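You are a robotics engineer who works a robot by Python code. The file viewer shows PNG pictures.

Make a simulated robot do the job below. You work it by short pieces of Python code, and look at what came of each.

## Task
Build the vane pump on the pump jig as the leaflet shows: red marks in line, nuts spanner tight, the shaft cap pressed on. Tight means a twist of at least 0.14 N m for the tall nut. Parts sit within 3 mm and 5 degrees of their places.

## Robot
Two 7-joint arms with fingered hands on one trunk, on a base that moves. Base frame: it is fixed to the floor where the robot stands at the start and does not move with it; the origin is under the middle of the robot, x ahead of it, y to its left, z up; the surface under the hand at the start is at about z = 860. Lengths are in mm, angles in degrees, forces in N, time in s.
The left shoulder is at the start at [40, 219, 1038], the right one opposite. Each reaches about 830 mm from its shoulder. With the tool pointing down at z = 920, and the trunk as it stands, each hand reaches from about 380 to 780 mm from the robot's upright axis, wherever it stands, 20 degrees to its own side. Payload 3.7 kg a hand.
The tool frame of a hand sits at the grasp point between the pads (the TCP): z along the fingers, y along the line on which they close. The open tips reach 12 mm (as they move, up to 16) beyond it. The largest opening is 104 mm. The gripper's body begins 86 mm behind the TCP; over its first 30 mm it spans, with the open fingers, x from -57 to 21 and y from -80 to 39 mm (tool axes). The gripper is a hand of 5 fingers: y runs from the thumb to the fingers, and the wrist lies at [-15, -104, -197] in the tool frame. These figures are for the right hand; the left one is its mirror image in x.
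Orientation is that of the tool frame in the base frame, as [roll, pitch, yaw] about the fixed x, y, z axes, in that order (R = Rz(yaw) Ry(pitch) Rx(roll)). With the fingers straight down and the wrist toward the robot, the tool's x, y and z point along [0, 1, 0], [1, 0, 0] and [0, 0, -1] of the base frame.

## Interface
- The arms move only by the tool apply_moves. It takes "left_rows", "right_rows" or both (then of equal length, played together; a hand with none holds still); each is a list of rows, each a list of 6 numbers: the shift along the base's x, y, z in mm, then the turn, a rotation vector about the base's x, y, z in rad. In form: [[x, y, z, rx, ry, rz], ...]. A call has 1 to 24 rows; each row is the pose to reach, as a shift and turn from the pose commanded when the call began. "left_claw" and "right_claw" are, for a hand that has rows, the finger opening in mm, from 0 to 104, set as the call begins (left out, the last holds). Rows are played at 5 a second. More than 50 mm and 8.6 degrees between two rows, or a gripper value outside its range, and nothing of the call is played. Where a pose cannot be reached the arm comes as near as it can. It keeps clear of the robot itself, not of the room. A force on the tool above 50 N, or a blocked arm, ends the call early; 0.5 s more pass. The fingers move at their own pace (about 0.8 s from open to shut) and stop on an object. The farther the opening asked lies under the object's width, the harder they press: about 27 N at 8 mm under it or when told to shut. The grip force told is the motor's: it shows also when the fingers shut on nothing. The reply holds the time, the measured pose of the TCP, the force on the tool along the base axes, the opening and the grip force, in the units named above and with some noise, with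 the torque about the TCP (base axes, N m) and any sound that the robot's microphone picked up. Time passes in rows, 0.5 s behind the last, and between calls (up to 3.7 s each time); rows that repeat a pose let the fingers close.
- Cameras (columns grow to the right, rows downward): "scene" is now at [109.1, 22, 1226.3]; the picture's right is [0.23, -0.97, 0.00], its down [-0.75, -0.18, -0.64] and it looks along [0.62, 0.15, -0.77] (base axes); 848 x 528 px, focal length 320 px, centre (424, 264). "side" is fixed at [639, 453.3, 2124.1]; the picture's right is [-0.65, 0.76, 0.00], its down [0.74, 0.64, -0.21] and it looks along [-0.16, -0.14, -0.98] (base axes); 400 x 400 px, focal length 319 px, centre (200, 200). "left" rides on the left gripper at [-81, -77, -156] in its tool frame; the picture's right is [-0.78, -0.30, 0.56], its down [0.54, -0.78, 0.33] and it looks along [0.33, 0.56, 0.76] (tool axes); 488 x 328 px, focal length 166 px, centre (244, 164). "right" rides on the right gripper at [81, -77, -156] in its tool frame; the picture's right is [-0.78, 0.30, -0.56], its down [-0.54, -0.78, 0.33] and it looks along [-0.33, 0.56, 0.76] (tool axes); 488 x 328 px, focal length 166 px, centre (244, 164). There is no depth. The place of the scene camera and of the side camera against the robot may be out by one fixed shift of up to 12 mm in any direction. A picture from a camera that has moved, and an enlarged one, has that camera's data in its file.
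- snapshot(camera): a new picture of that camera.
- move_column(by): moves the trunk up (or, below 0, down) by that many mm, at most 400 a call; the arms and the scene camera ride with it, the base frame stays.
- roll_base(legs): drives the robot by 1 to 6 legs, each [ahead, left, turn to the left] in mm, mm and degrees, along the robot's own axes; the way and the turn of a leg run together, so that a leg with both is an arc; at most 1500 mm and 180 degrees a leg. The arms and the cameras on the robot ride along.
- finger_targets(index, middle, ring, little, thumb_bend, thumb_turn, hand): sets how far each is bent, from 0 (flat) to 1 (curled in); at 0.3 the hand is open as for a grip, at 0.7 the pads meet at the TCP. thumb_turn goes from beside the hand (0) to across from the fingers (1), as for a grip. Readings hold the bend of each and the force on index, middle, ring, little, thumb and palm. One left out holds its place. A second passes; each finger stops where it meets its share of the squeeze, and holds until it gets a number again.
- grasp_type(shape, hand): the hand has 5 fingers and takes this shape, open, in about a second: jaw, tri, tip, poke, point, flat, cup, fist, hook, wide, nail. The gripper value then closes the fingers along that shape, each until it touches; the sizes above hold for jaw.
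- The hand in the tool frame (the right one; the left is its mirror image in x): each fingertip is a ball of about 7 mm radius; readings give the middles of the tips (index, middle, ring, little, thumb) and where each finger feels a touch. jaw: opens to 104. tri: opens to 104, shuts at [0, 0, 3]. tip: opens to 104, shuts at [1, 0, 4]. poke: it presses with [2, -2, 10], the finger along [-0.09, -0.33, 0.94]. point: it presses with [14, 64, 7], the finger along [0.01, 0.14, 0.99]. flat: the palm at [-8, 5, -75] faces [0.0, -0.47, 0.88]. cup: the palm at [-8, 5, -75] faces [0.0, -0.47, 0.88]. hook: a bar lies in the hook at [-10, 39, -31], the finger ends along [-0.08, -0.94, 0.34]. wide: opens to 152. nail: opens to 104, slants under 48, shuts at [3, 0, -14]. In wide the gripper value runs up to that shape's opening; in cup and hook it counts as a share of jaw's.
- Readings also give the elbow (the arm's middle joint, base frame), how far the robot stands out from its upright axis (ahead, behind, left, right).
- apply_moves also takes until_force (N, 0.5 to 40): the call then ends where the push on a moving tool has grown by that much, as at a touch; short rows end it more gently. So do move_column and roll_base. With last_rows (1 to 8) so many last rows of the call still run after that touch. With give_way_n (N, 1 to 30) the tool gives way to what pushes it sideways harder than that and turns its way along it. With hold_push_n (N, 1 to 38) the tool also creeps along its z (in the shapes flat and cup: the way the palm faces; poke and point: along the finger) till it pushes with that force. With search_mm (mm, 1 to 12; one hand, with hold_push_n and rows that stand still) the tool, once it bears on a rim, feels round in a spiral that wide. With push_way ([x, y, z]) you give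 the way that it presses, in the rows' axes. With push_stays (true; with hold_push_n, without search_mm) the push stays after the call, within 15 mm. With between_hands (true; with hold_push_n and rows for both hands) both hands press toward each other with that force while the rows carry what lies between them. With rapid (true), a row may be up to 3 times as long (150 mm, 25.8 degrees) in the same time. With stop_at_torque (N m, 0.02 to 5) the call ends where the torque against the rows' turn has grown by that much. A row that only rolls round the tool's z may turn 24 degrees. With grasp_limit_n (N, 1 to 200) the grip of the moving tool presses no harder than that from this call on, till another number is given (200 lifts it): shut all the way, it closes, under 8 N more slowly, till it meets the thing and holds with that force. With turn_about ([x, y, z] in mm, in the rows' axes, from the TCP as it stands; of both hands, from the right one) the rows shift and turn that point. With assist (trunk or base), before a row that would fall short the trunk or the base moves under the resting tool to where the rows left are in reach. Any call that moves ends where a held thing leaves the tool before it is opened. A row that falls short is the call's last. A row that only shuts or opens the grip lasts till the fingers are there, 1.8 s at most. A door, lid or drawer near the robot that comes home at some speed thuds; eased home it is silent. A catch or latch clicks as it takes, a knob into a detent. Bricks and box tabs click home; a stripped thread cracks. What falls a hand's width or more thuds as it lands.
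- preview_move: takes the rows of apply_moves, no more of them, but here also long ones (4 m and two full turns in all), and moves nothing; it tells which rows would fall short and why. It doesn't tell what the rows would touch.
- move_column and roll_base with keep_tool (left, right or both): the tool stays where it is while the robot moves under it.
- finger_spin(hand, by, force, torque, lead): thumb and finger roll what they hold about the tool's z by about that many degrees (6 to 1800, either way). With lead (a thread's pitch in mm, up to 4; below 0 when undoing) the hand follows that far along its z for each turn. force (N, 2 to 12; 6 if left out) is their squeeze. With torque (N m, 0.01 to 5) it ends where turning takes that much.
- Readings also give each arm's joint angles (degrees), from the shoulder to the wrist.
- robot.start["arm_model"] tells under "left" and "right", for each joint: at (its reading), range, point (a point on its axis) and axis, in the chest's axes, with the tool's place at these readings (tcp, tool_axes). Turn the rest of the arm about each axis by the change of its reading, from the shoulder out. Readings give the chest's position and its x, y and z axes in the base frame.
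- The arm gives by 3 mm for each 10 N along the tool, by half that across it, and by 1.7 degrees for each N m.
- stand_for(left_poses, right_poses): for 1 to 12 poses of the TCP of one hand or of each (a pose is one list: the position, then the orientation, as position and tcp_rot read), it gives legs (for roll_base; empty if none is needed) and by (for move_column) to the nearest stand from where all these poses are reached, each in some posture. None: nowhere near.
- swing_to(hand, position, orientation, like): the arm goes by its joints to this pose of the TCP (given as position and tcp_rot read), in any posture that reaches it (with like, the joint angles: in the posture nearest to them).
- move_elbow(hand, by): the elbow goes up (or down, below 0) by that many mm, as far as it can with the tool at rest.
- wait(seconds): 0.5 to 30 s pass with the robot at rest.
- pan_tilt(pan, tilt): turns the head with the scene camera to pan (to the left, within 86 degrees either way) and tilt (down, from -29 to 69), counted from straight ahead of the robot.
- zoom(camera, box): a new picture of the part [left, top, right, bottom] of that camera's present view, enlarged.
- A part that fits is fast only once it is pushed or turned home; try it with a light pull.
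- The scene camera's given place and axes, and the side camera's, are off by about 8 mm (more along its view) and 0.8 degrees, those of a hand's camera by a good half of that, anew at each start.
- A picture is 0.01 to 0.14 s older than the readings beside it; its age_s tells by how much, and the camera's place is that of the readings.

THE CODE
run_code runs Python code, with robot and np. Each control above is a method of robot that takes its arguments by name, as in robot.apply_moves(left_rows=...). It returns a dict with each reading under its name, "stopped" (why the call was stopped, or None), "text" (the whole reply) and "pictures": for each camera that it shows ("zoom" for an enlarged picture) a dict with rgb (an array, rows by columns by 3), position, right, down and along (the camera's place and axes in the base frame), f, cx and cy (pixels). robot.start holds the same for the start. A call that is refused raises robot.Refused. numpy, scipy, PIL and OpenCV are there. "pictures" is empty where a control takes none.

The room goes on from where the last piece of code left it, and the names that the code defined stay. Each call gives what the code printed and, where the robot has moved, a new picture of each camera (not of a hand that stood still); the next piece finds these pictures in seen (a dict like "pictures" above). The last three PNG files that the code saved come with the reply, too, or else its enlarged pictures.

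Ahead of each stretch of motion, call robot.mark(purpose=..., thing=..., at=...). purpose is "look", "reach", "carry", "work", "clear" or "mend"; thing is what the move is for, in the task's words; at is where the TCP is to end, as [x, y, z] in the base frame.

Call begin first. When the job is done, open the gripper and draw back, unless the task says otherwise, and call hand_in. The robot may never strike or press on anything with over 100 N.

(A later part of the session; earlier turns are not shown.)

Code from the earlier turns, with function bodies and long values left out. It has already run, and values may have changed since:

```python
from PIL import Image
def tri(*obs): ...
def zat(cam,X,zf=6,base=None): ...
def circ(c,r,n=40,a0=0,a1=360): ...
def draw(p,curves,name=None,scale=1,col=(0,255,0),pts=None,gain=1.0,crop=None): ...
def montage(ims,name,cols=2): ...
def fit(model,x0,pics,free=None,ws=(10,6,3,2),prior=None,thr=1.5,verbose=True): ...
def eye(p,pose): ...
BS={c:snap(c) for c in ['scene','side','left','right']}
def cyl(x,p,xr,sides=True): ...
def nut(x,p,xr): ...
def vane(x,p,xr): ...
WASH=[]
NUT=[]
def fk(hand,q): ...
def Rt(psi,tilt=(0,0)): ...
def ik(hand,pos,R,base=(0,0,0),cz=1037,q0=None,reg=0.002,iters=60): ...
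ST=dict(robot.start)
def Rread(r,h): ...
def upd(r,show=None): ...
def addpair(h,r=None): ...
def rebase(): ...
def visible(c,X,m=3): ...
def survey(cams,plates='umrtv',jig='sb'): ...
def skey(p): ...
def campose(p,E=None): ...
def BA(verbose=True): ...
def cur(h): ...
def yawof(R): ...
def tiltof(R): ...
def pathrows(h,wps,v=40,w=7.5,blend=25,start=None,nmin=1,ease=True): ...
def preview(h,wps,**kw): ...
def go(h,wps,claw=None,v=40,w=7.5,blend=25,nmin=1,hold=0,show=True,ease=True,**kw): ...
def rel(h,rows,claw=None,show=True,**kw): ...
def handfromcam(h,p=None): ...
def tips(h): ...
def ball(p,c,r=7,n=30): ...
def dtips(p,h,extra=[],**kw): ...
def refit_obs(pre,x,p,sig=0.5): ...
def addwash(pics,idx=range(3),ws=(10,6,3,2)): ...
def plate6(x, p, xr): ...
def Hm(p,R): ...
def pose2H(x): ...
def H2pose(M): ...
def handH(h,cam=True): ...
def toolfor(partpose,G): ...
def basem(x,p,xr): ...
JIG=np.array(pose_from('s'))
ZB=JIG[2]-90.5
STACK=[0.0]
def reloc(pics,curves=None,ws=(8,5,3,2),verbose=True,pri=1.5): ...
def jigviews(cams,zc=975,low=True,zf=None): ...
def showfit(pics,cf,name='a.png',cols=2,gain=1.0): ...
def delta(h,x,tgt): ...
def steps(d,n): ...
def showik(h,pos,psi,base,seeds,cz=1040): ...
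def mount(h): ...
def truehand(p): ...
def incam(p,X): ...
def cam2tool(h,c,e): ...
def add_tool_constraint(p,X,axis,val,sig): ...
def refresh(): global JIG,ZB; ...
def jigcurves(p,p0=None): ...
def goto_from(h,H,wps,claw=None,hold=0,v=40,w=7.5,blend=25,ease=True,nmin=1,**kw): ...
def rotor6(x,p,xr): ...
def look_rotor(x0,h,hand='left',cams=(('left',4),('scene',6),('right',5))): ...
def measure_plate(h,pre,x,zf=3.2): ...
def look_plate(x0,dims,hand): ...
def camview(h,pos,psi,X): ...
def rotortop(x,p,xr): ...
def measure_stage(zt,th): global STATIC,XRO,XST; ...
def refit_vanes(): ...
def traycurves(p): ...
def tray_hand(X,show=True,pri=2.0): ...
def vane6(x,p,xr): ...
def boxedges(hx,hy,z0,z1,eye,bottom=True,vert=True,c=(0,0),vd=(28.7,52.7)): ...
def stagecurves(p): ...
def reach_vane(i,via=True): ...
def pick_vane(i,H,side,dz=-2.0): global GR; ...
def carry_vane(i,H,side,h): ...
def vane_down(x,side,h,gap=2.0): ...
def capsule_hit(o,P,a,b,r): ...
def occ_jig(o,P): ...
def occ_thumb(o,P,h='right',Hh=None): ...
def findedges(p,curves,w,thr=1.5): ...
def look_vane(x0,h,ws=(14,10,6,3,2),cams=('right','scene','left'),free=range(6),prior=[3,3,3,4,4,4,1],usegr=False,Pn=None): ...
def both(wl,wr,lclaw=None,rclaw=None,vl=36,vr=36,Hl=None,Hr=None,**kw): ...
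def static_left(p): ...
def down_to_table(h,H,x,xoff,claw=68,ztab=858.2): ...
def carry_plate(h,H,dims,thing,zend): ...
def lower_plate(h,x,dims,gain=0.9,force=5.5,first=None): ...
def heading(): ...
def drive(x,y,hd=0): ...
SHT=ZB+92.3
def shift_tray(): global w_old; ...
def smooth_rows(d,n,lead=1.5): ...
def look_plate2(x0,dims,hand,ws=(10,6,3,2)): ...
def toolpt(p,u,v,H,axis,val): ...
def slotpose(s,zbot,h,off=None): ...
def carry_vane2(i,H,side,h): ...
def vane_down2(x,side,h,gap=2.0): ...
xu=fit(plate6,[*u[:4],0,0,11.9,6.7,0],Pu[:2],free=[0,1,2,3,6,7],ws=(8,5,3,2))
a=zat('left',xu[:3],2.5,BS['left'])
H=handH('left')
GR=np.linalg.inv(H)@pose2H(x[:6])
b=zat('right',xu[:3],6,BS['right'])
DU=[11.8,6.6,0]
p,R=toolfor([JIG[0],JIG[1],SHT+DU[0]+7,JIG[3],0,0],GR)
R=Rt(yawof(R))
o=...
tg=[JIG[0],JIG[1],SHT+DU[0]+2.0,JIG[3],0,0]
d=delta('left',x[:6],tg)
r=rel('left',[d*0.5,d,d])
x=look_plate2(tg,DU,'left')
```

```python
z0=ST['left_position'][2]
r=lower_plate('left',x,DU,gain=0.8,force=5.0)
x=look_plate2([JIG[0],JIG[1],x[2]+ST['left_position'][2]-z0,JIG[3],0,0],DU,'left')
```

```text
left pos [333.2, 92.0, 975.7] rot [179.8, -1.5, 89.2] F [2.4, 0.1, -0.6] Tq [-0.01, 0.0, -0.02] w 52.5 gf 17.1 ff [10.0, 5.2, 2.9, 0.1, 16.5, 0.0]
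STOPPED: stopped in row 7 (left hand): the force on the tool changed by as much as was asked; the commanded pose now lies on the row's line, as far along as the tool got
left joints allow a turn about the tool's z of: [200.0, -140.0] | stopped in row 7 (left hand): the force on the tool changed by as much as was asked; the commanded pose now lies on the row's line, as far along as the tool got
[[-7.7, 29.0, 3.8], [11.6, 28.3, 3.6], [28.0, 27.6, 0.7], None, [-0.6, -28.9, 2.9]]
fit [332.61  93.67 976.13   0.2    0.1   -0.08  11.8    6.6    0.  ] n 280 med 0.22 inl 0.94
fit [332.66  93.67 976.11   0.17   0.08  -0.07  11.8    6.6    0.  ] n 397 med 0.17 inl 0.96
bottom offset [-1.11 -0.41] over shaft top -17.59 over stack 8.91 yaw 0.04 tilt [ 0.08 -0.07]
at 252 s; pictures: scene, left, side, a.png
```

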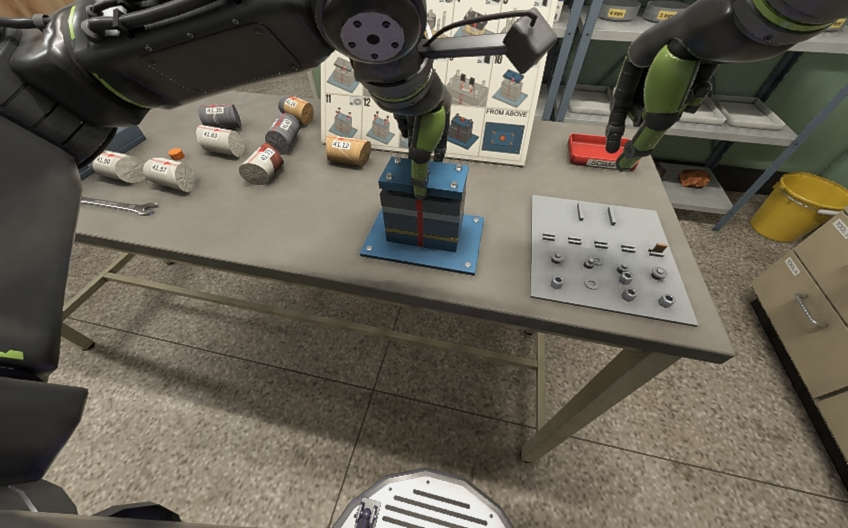

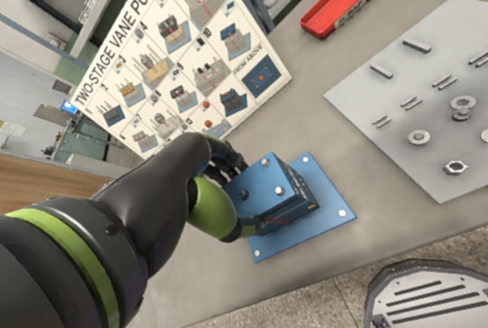

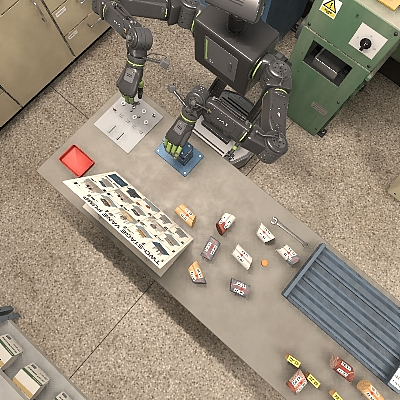

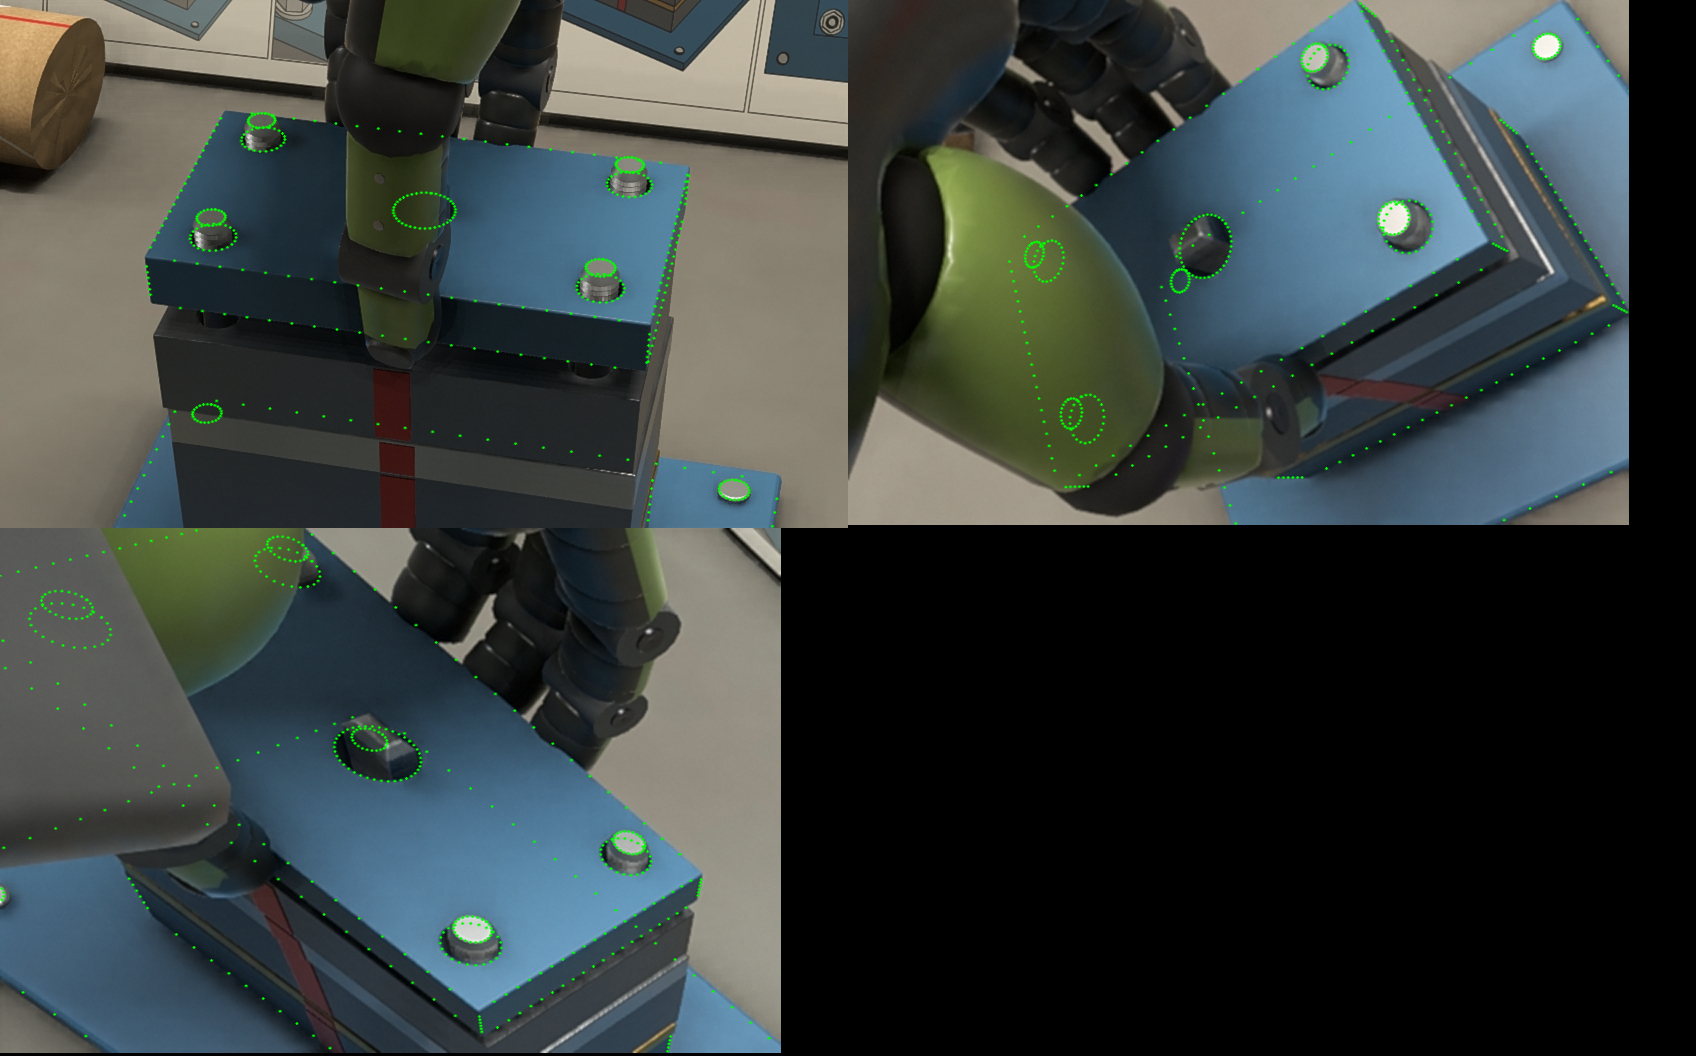

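```python
z0=ST['left_position'][2]
e=[1.3,0.35]
r=rel('left',[[e[0],e[1],-z] for z in(-0.3,1.5,3.5,5.5,7,8.5,10,11.5,12.5)],until_force=5.5);print(r.get('left_touch'))
x=look_plate2([JIG[0],JIG[1],x[2]+ST['left_position'][2]-z0,JIG[3],0,0],DU,'left')
```

```text
left pos [334.0, 91.7, 967.2] rot [179.8, -1.5, 89.3] F [0.6, 0.6, -0.5] Tq [0.02, 0.02, 0.0] w 52.5 gf 17.4 ff [9.5, 4.9, 2.9, 0.1, 17.1, 0.0]
STOPPED: stopped in row 9 (left hand): the force on the tool changed by as much as was asked; the commanded pose now lies on the row's line, as far along as the tool got
left joints allow a turn about the tool's z of: [200.0, -140.0] | stopped in row 9 (left hand): the force on the tool changed by as much as was asked; the commanded pose now lies on the row's line, as far along as the tool got
[[-6.5, 29.7, 3.6], [10.7, 28.8, 3.9], [28.4, 27.7, 1.0], None, [-0.5, -29.9, 2.6]]
fit [333.38  93.15 967.57   0.15   0.08  -0.25  11.8    6.6    0.  ] n 257 med 0.27 inl 0.92
fit [333.39  93.14 967.55   0.18   0.08  -0.14  11.8    6.6    0.  ] n 372 med 0.2 inl 0.94
bottom offset [-0.37 -0.93] over shaft top -26.16 over stack 0.34 yaw 0.06 tilt [ 0.08 -0.14]
at 254 s; pictures: scene, left, side, a.png
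```

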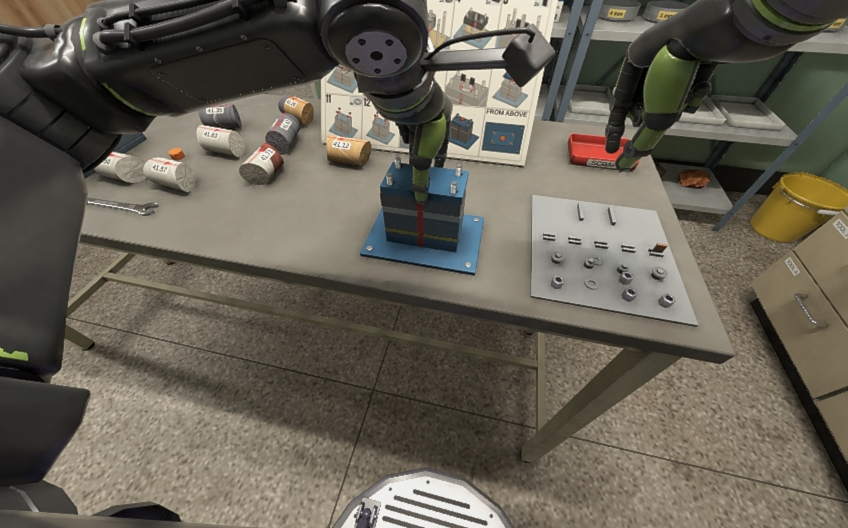

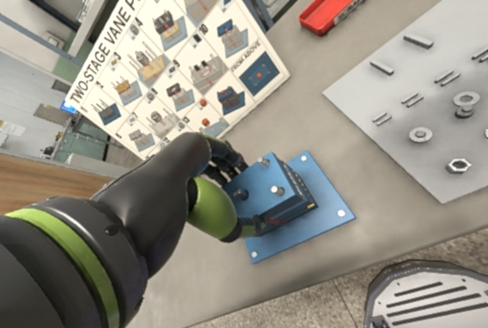

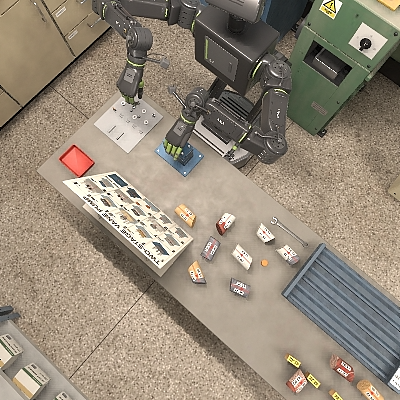

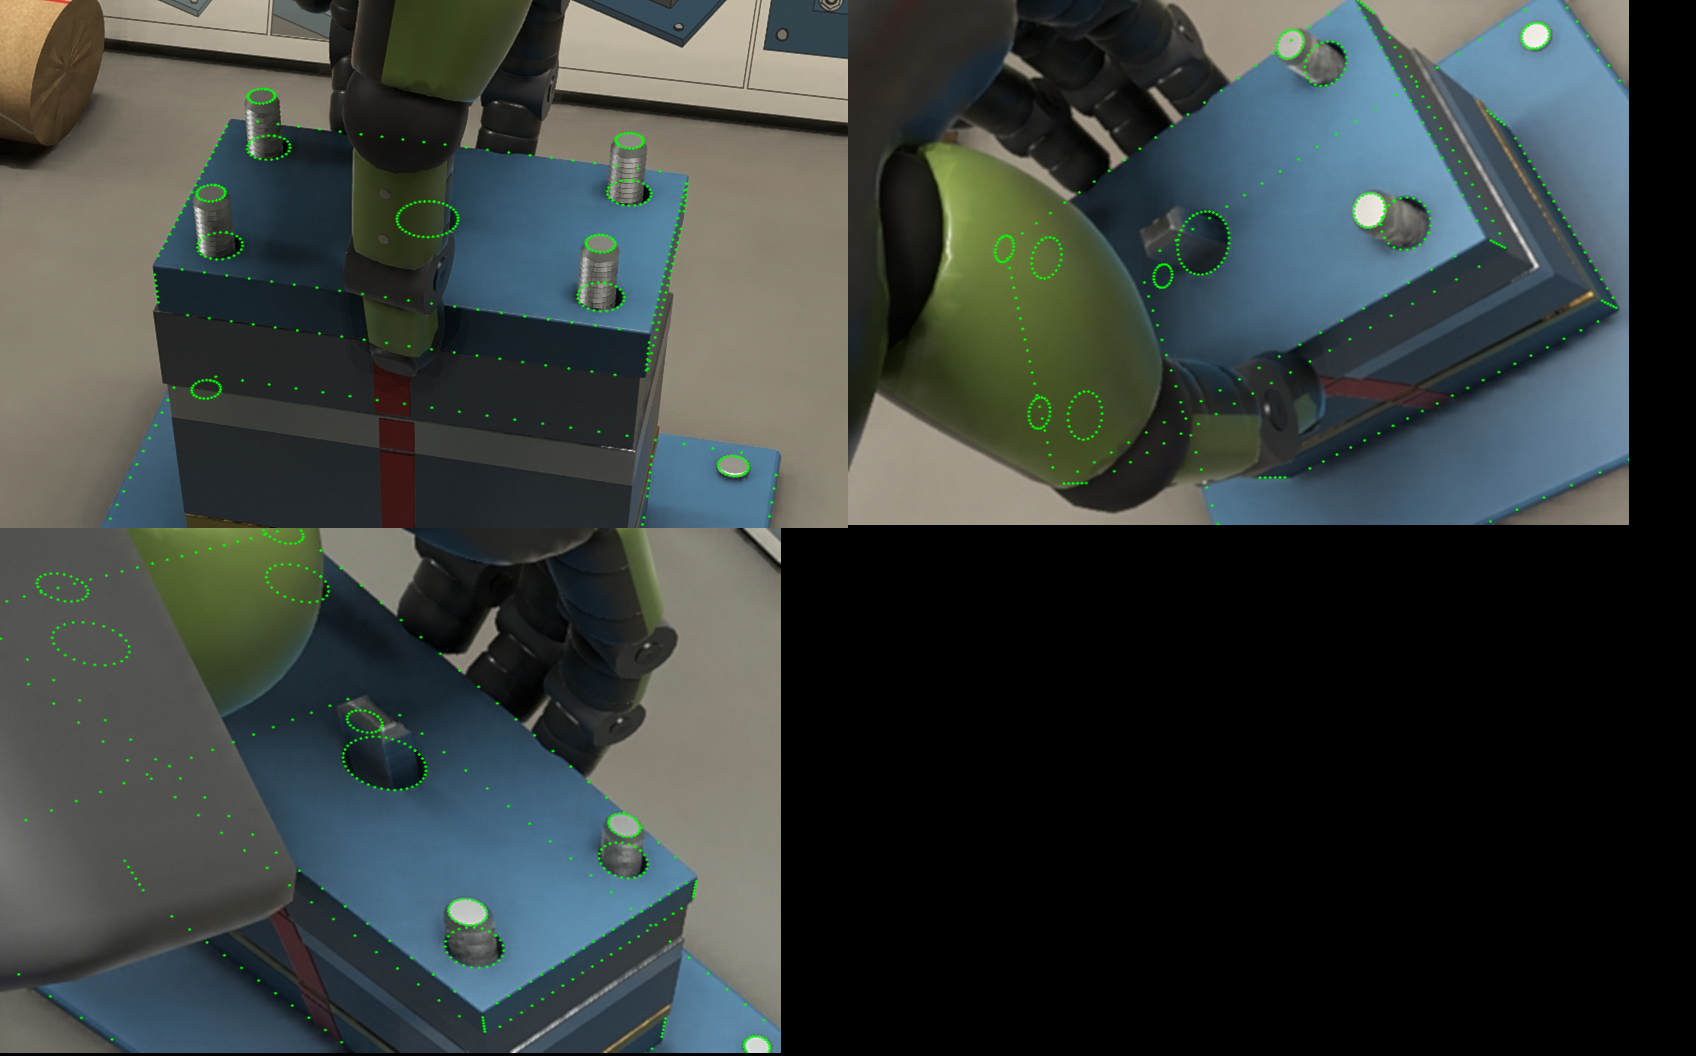

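```python
robot.mark(purpose='clear',thing='blue cover',at=[390,290,1000])
r=rel('left',[[0,0,0],[0,0,0],[0,0,8],[0,0,24],[0,0,40]],claw=90,show=False);print(r['left_fingertips'])
o=cur('left')[0]
r=go('left',[(o+[3,25,12],None),((390,290,1000),Rt(-28))],v=36)
STACK[0]=77.8
near,far=jigviews(['scene','left','right'],968,zf=5);reloc(near+far)
XU=fit(plate6,[JIG[0],JIG[1],967.5,JIG[3],0,0,*DU],near+far,free=[0,1,2,3,4,5,6,7],ws=(6,4,3,2));print(XU[:4]-[JIG[0],JIG[1],ZB,JIG[3]])
showfit(near,lambda p:jigcurves(p)+plate6(XU,p,XU))
```

```text
left joints allow a turn about the tool's z of: [160.0, -130.0]
[[-5.8, 52.8, 4.5], [10.7, 52.8, 3.6], [26.5, 51.8, 0.1], [43.7, 52.0, -15.9], [-2.3, -52.3, 3.1]]
left pos [390.4, 290.9, 999.5] rot [179.9, 0.1, 61.9] F [0.5, 0.6, 0.6] Tq [-0.02, 0.04, 0.01] w 88.5 gf 0.1 ff [0.1, 0.1, 0.0, 0.0, 0.0, 0.1]
left joints allow a turn about the tool's z of: [80.0, -160.0]
reloc scene [-0.08 -0.04  0.17  0.   -0.   -0.  ] n 305 med 0.12 inl 0.97
reloc left [ 1.39 -0.19 -0.   -0.14 -0.07 -0.16] n 176 med 0.27 inl 0.97
reloc right [-0.1   0.34  0.06  0.01  0.04  0.02] n 203 med 0.12 inl 0.97
fit [333.13  93.32 967.37   0.11   0.11  -0.17  11.77   6.63   0.  ] n 736 med 0.34 inl 0.96
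[-0.66 -0.77 77.77 -0.02]
at 258 s; pictures: scene, left, side, a.png
```

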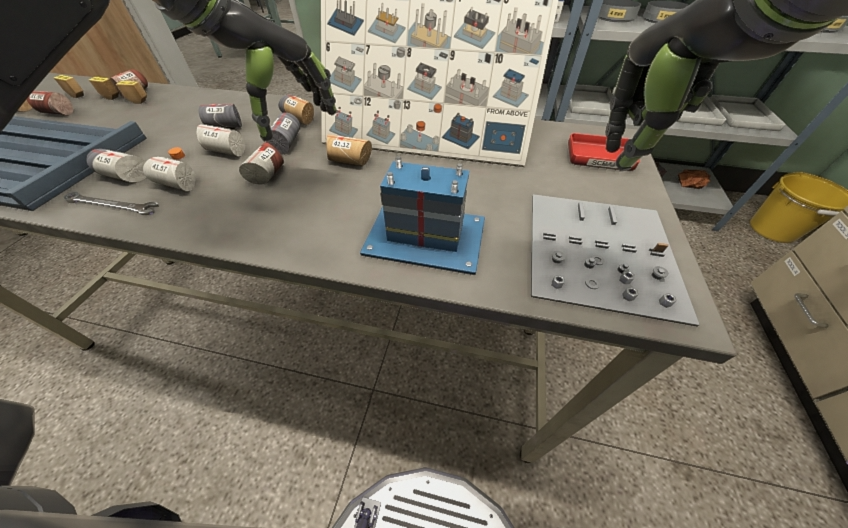

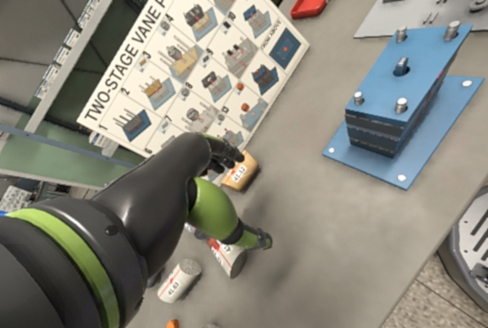

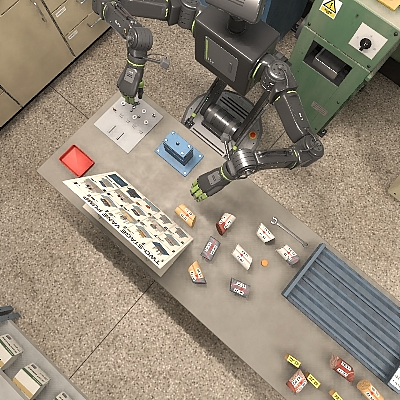

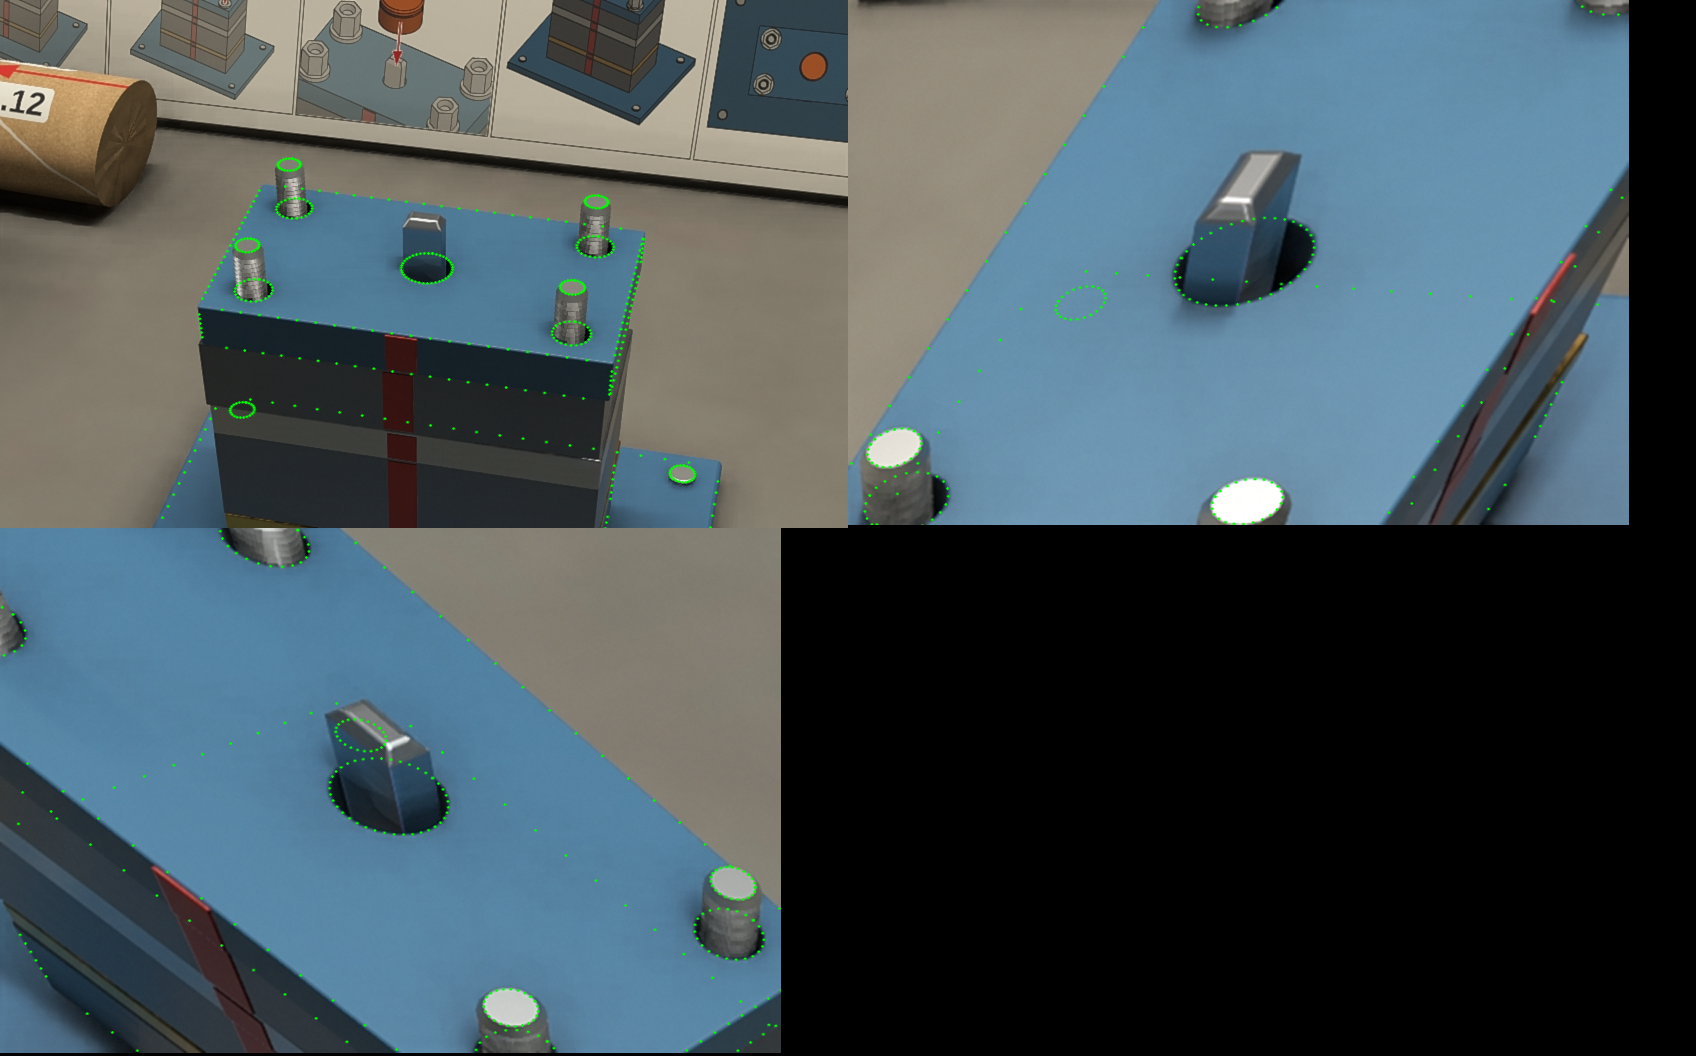

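```python
rebase()
Pt=[zat('right',[315,-140,870],6,BS['right']),zat('right',[315,-190,870],6,BS['right']),zat('scene',[315,-150,870],6,BS['scene']),zat('scene',[315,-200,870],6,BS['scene'])]
reloc(Pt,traycurves)
print(WASH,NUT)
PEG=[]
for y in(-144,-188.3):
    a=fit(lambda x,p,xr:cyl(x,p,xr),[324.3,y,873,6,8],Pt,ws=(8,5,3,2),prior=[2,2,2,1,1])
    b=fit(lambda x,p,xr:[circ(x[:3],x[3],32)],[a[0],a[1],878,3.3],Pt,ws=(6,4,3,2),prior=[.5,.5,2,1])
    PEG.append((a,b))
showfit(Pt,lambda p:traycurves(p)+sum([cyl(a,p,a)+[circ(b[:3],b[3],32)] for a,b in PEG],[]))
```

```text
reloc right [-0.05  0.19  0.51  0.   -0.01 -0.04] n 699 med 0.16 inl 0.95
reloc scene [-0.09 -0.07 -0.02 -0.01 -0.   -0.  ] n 991 med 0.14 inl 0.98
[array([324.15, -99.98, 875.11,   9.  ,   4.72]), array([ 336.62, -156.56,  867.04,    9.  ,    4.72]), array([ 291.01, -145.07,  867.04,    9.  ,    4.72]), array([ 324.66, -232.61,  875.04,    9.  ,    4.72])] [array([279.36, -98.67, 876.51,  23.04,  12.93,  12.05,   4.36]), array([ 307.01, -188.59,  876.62,   16.56,   12.93,   12.05,    4.36]), array([ 279.31, -188.09,  876.63,  -30.3 ,   12.93,   12.05,    4.36]), array([ 279.45, -232.17,  876.57,   30.38,   12.93,   12.05,    4.36])]
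fit [ 324.27 -144.05  871.91    6.42    6.84] n 289 med 0.13 inl 0.94
fit [ 323.95 -143.82  877.48    3.36] n 77 med 0.2 inl 0.87
fit [ 324.46 -188.13  871.8     6.5     6.68] n 284 med 0.18 inl 0.93
fit [ 324.23 -187.9   876.74    3.25] n 88 med 0.18 inl 0.95
at 258 s; pictures: a.png
```

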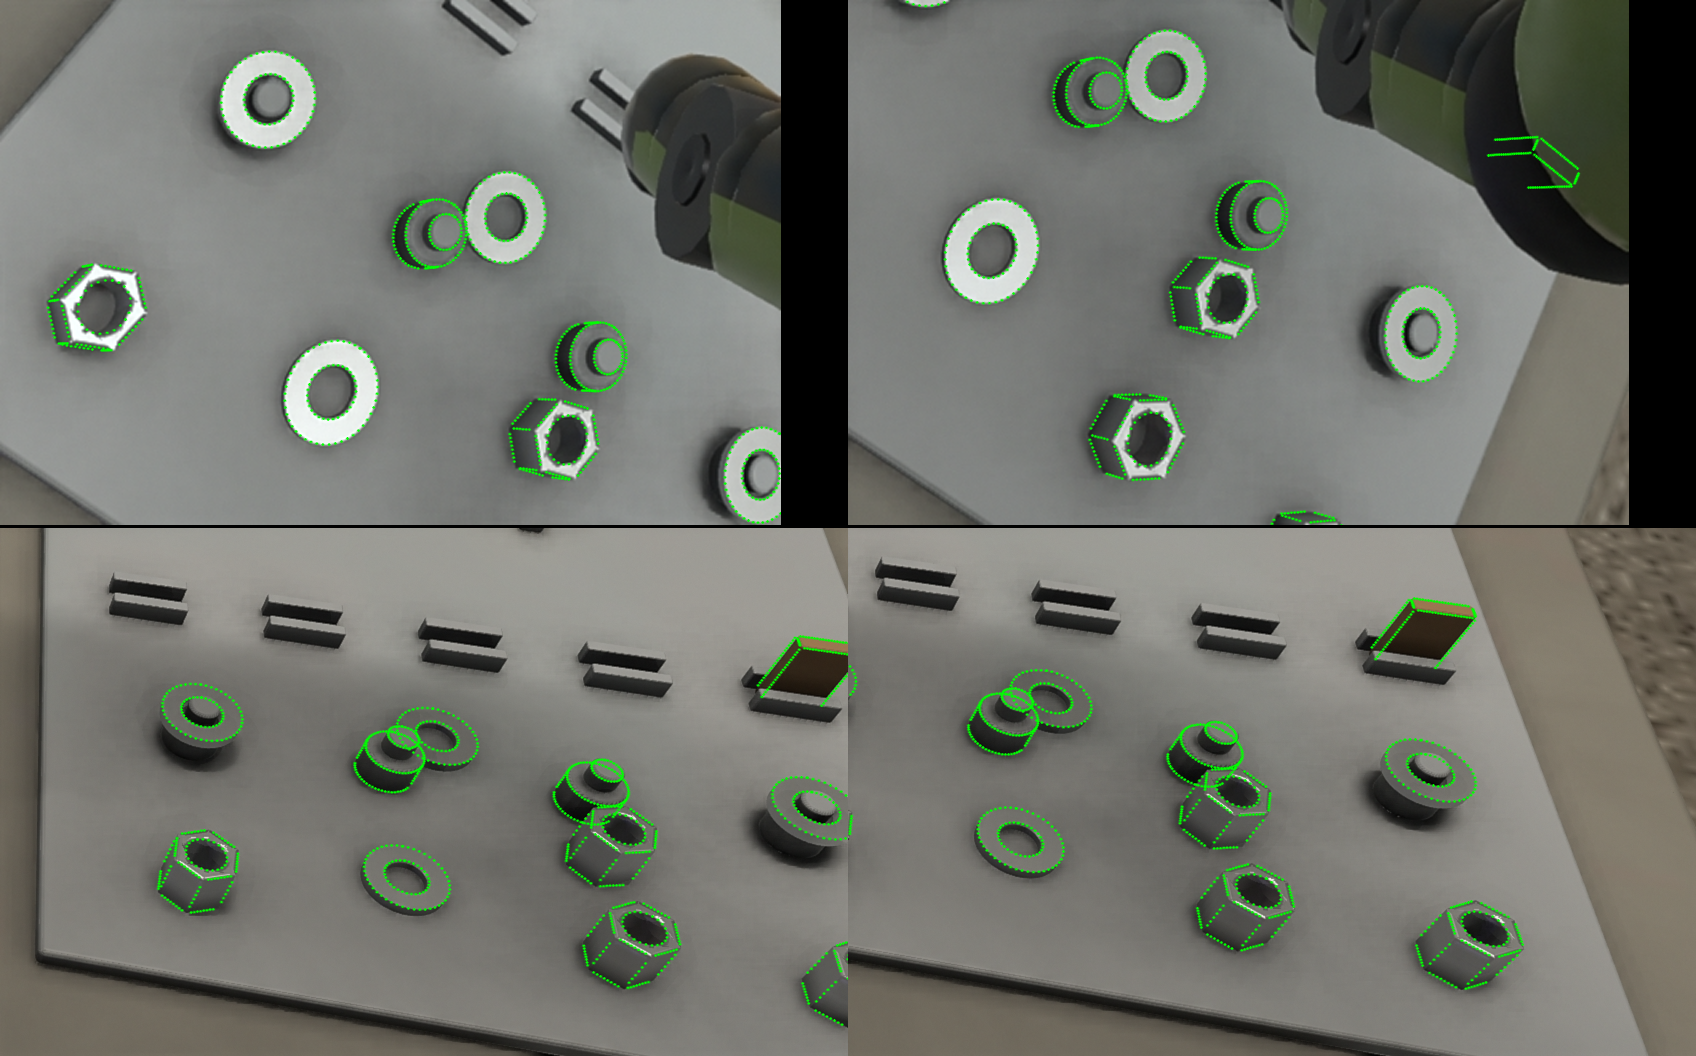

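```python
w=WASH[2]
robot.mark(purpose='reach',thing='washer',at=[float(w[0]),float(w[1]),868.0])
r=upd(robot.grasp_type(shape='nail',hand='right'));print(r['right_fingertips'],r['right_width'])
R=Rt(40);p=np.r_[w[:2],893]-R@[2.5,0,0]
r=go('right',[(p+[3,3,45],R),(p,R)],v=36,claw=28,hold=2);print(r['right_fingertips'],r['right_bend']);addpair('right')
H,a=tray_hand(w[:3])
s=zat('scene',[*w[:2],885],6,BS['scene']);a2=zat('right',[*w[:2],880],4,BS['right'])
montage([dtips(s,'right',gain=1.3),dtips(a2,'right',scale=1.6,gain=1.3)],'b.png')
```

```text
[[-0.3, 57.5, 3.0], [-8.8, -3.3, -47.6], [-24.9, -7.3, -56.3], [-35.9, -7.8, -61.8], [0.1, -59.0, 1.7]] 102.3
right pos [291.2, -147.9, 894.3] rot [179.9, 0.0, 130.1] F [-0.3, 0.1, 0.2] Tq [-0.03, -0.01, 0.02] w 27.5 gf 0.1 ff [0.0, 0.1, 0.0, 0.0, 0.0, 0.0]
right joints allow a turn about the tool's z of: [140.0, -200.0]
[[2.1, 21.5, -12.9], [-9.2, -4.3, -46.6], [-24.5, -7.4, -55.6], [-37.4, -8.0, -61.2], [2.1, -22.0, -14.7]] [0.71, 0.93, 0.95, 0.96, 0.5, 1.0]
reloc right [-0.18 -0.58  1.3  -0.    0.04  0.1 ] n 453 med 0.18 inl 0.93
hand [ 290.88 -147.07  894.16] 39.87 [0.04 0.07] read [291.2, -147.9, 894.3]
at 261 s; pictures: scene, right, side, a.png, b.png
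```

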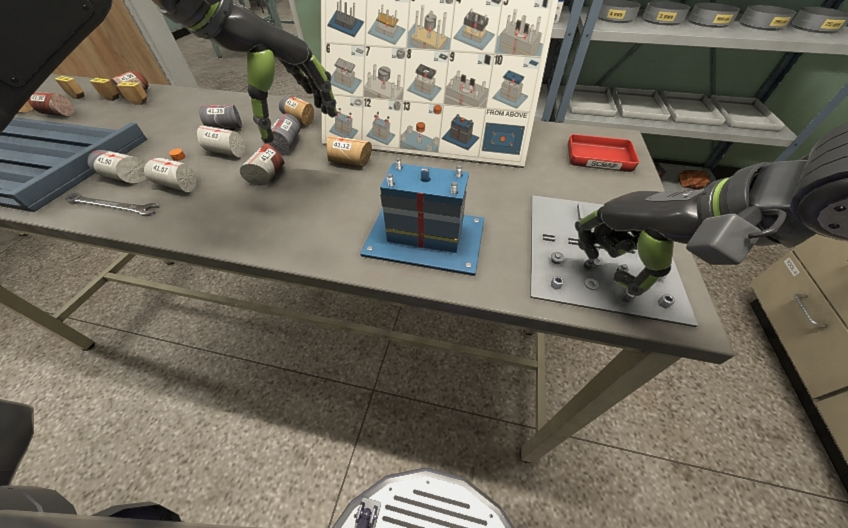

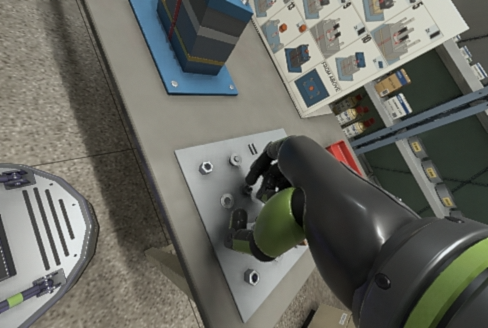

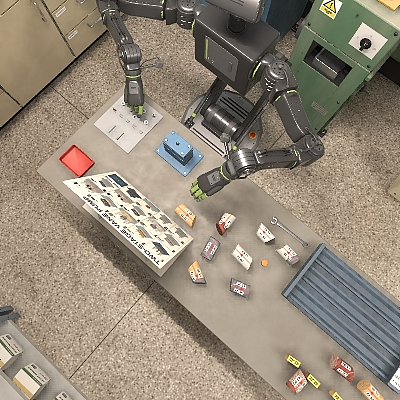

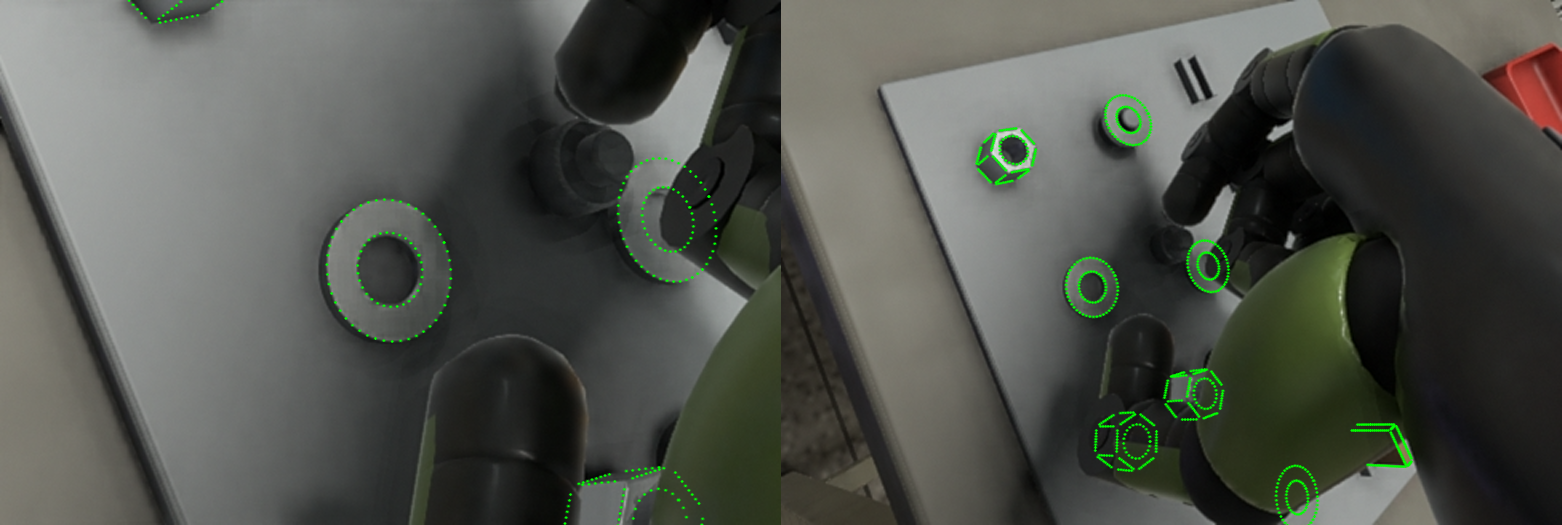

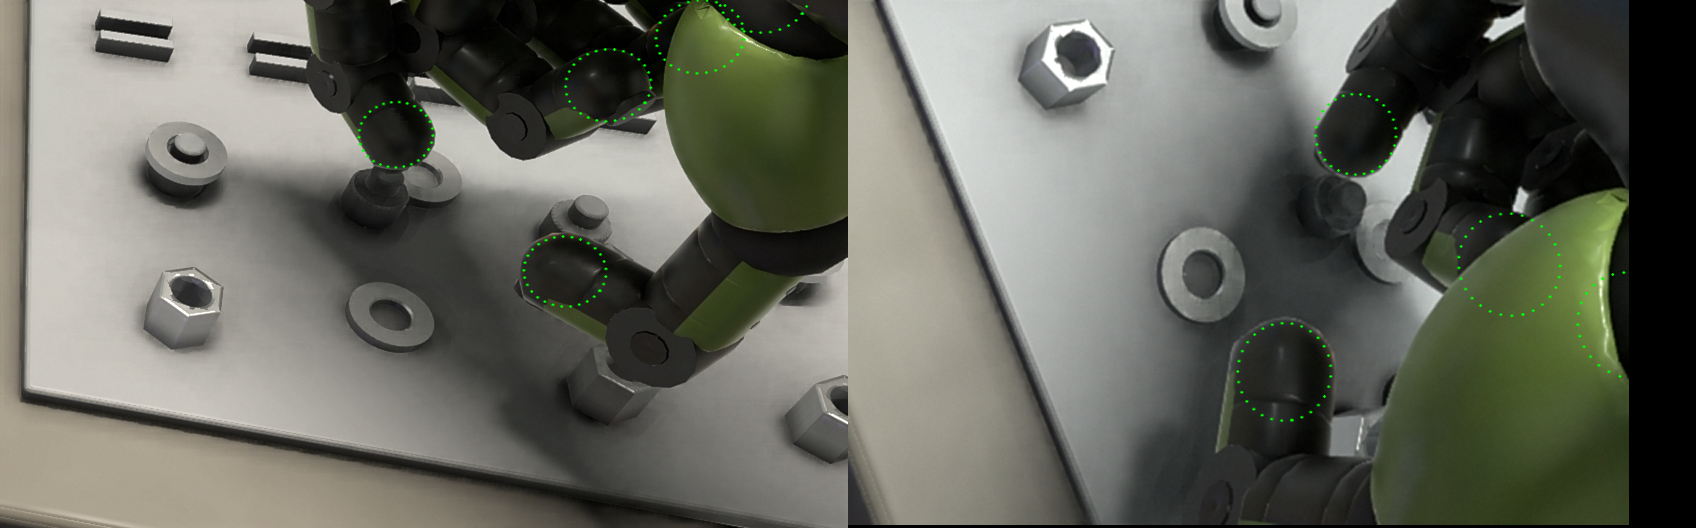

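```python
reloc([s],traycurves)
Hi=np.linalg.inv(H);L=lambda X:(Hi[:3,:3]@X+Hi[:3,3]).round(1)
X,e=tri((s,650,347),(a2,(1226-848)/1.6,497/1.6));print('thumb IP disc',L(X),e)
X,e=tri((s,326,82),(a2,(1368-848)/1.6,55/1.6));print('index DIP disc',L(X),e)
X,e=tri((s,510,128),(a2,(1412-848)/1.6,215/1.6));print('middle DIP disc',L(X),e)
im1=draw(s,[],scale=3,gain=2.0,crop=(280,20,760,420));Image.fromarray(im1).save('a.png')
a3=zat('right',H[:3,3]+[0,0,14],6,BS['right']);im2=draw(a3,[],scale=3,gain=2.2);Image.fromarray(im2).save('b.png')
l=zat('left',H[:3,3]+[0,0,14],6,BS['left']);Image.fromarray(draw(l,[],scale=2,gain=1.5)).save('c.png')
```

```text
reloc scene [-0.19  0.22 -0.13  0.01  0.02 -0.02] n 387 med 0.12 inl 0.98
thumb IP disc [  5.9 -43.6 -18.9] [0.8, 0.8]
index DIP disc [  2.7  39.2 -11.7] [1.0, 1.0]
middle DIP disc [ -3.7   3.9 -29.3] [0.0, 0.0]
at 261 s; pictures: a.png, b.png, c.png
```

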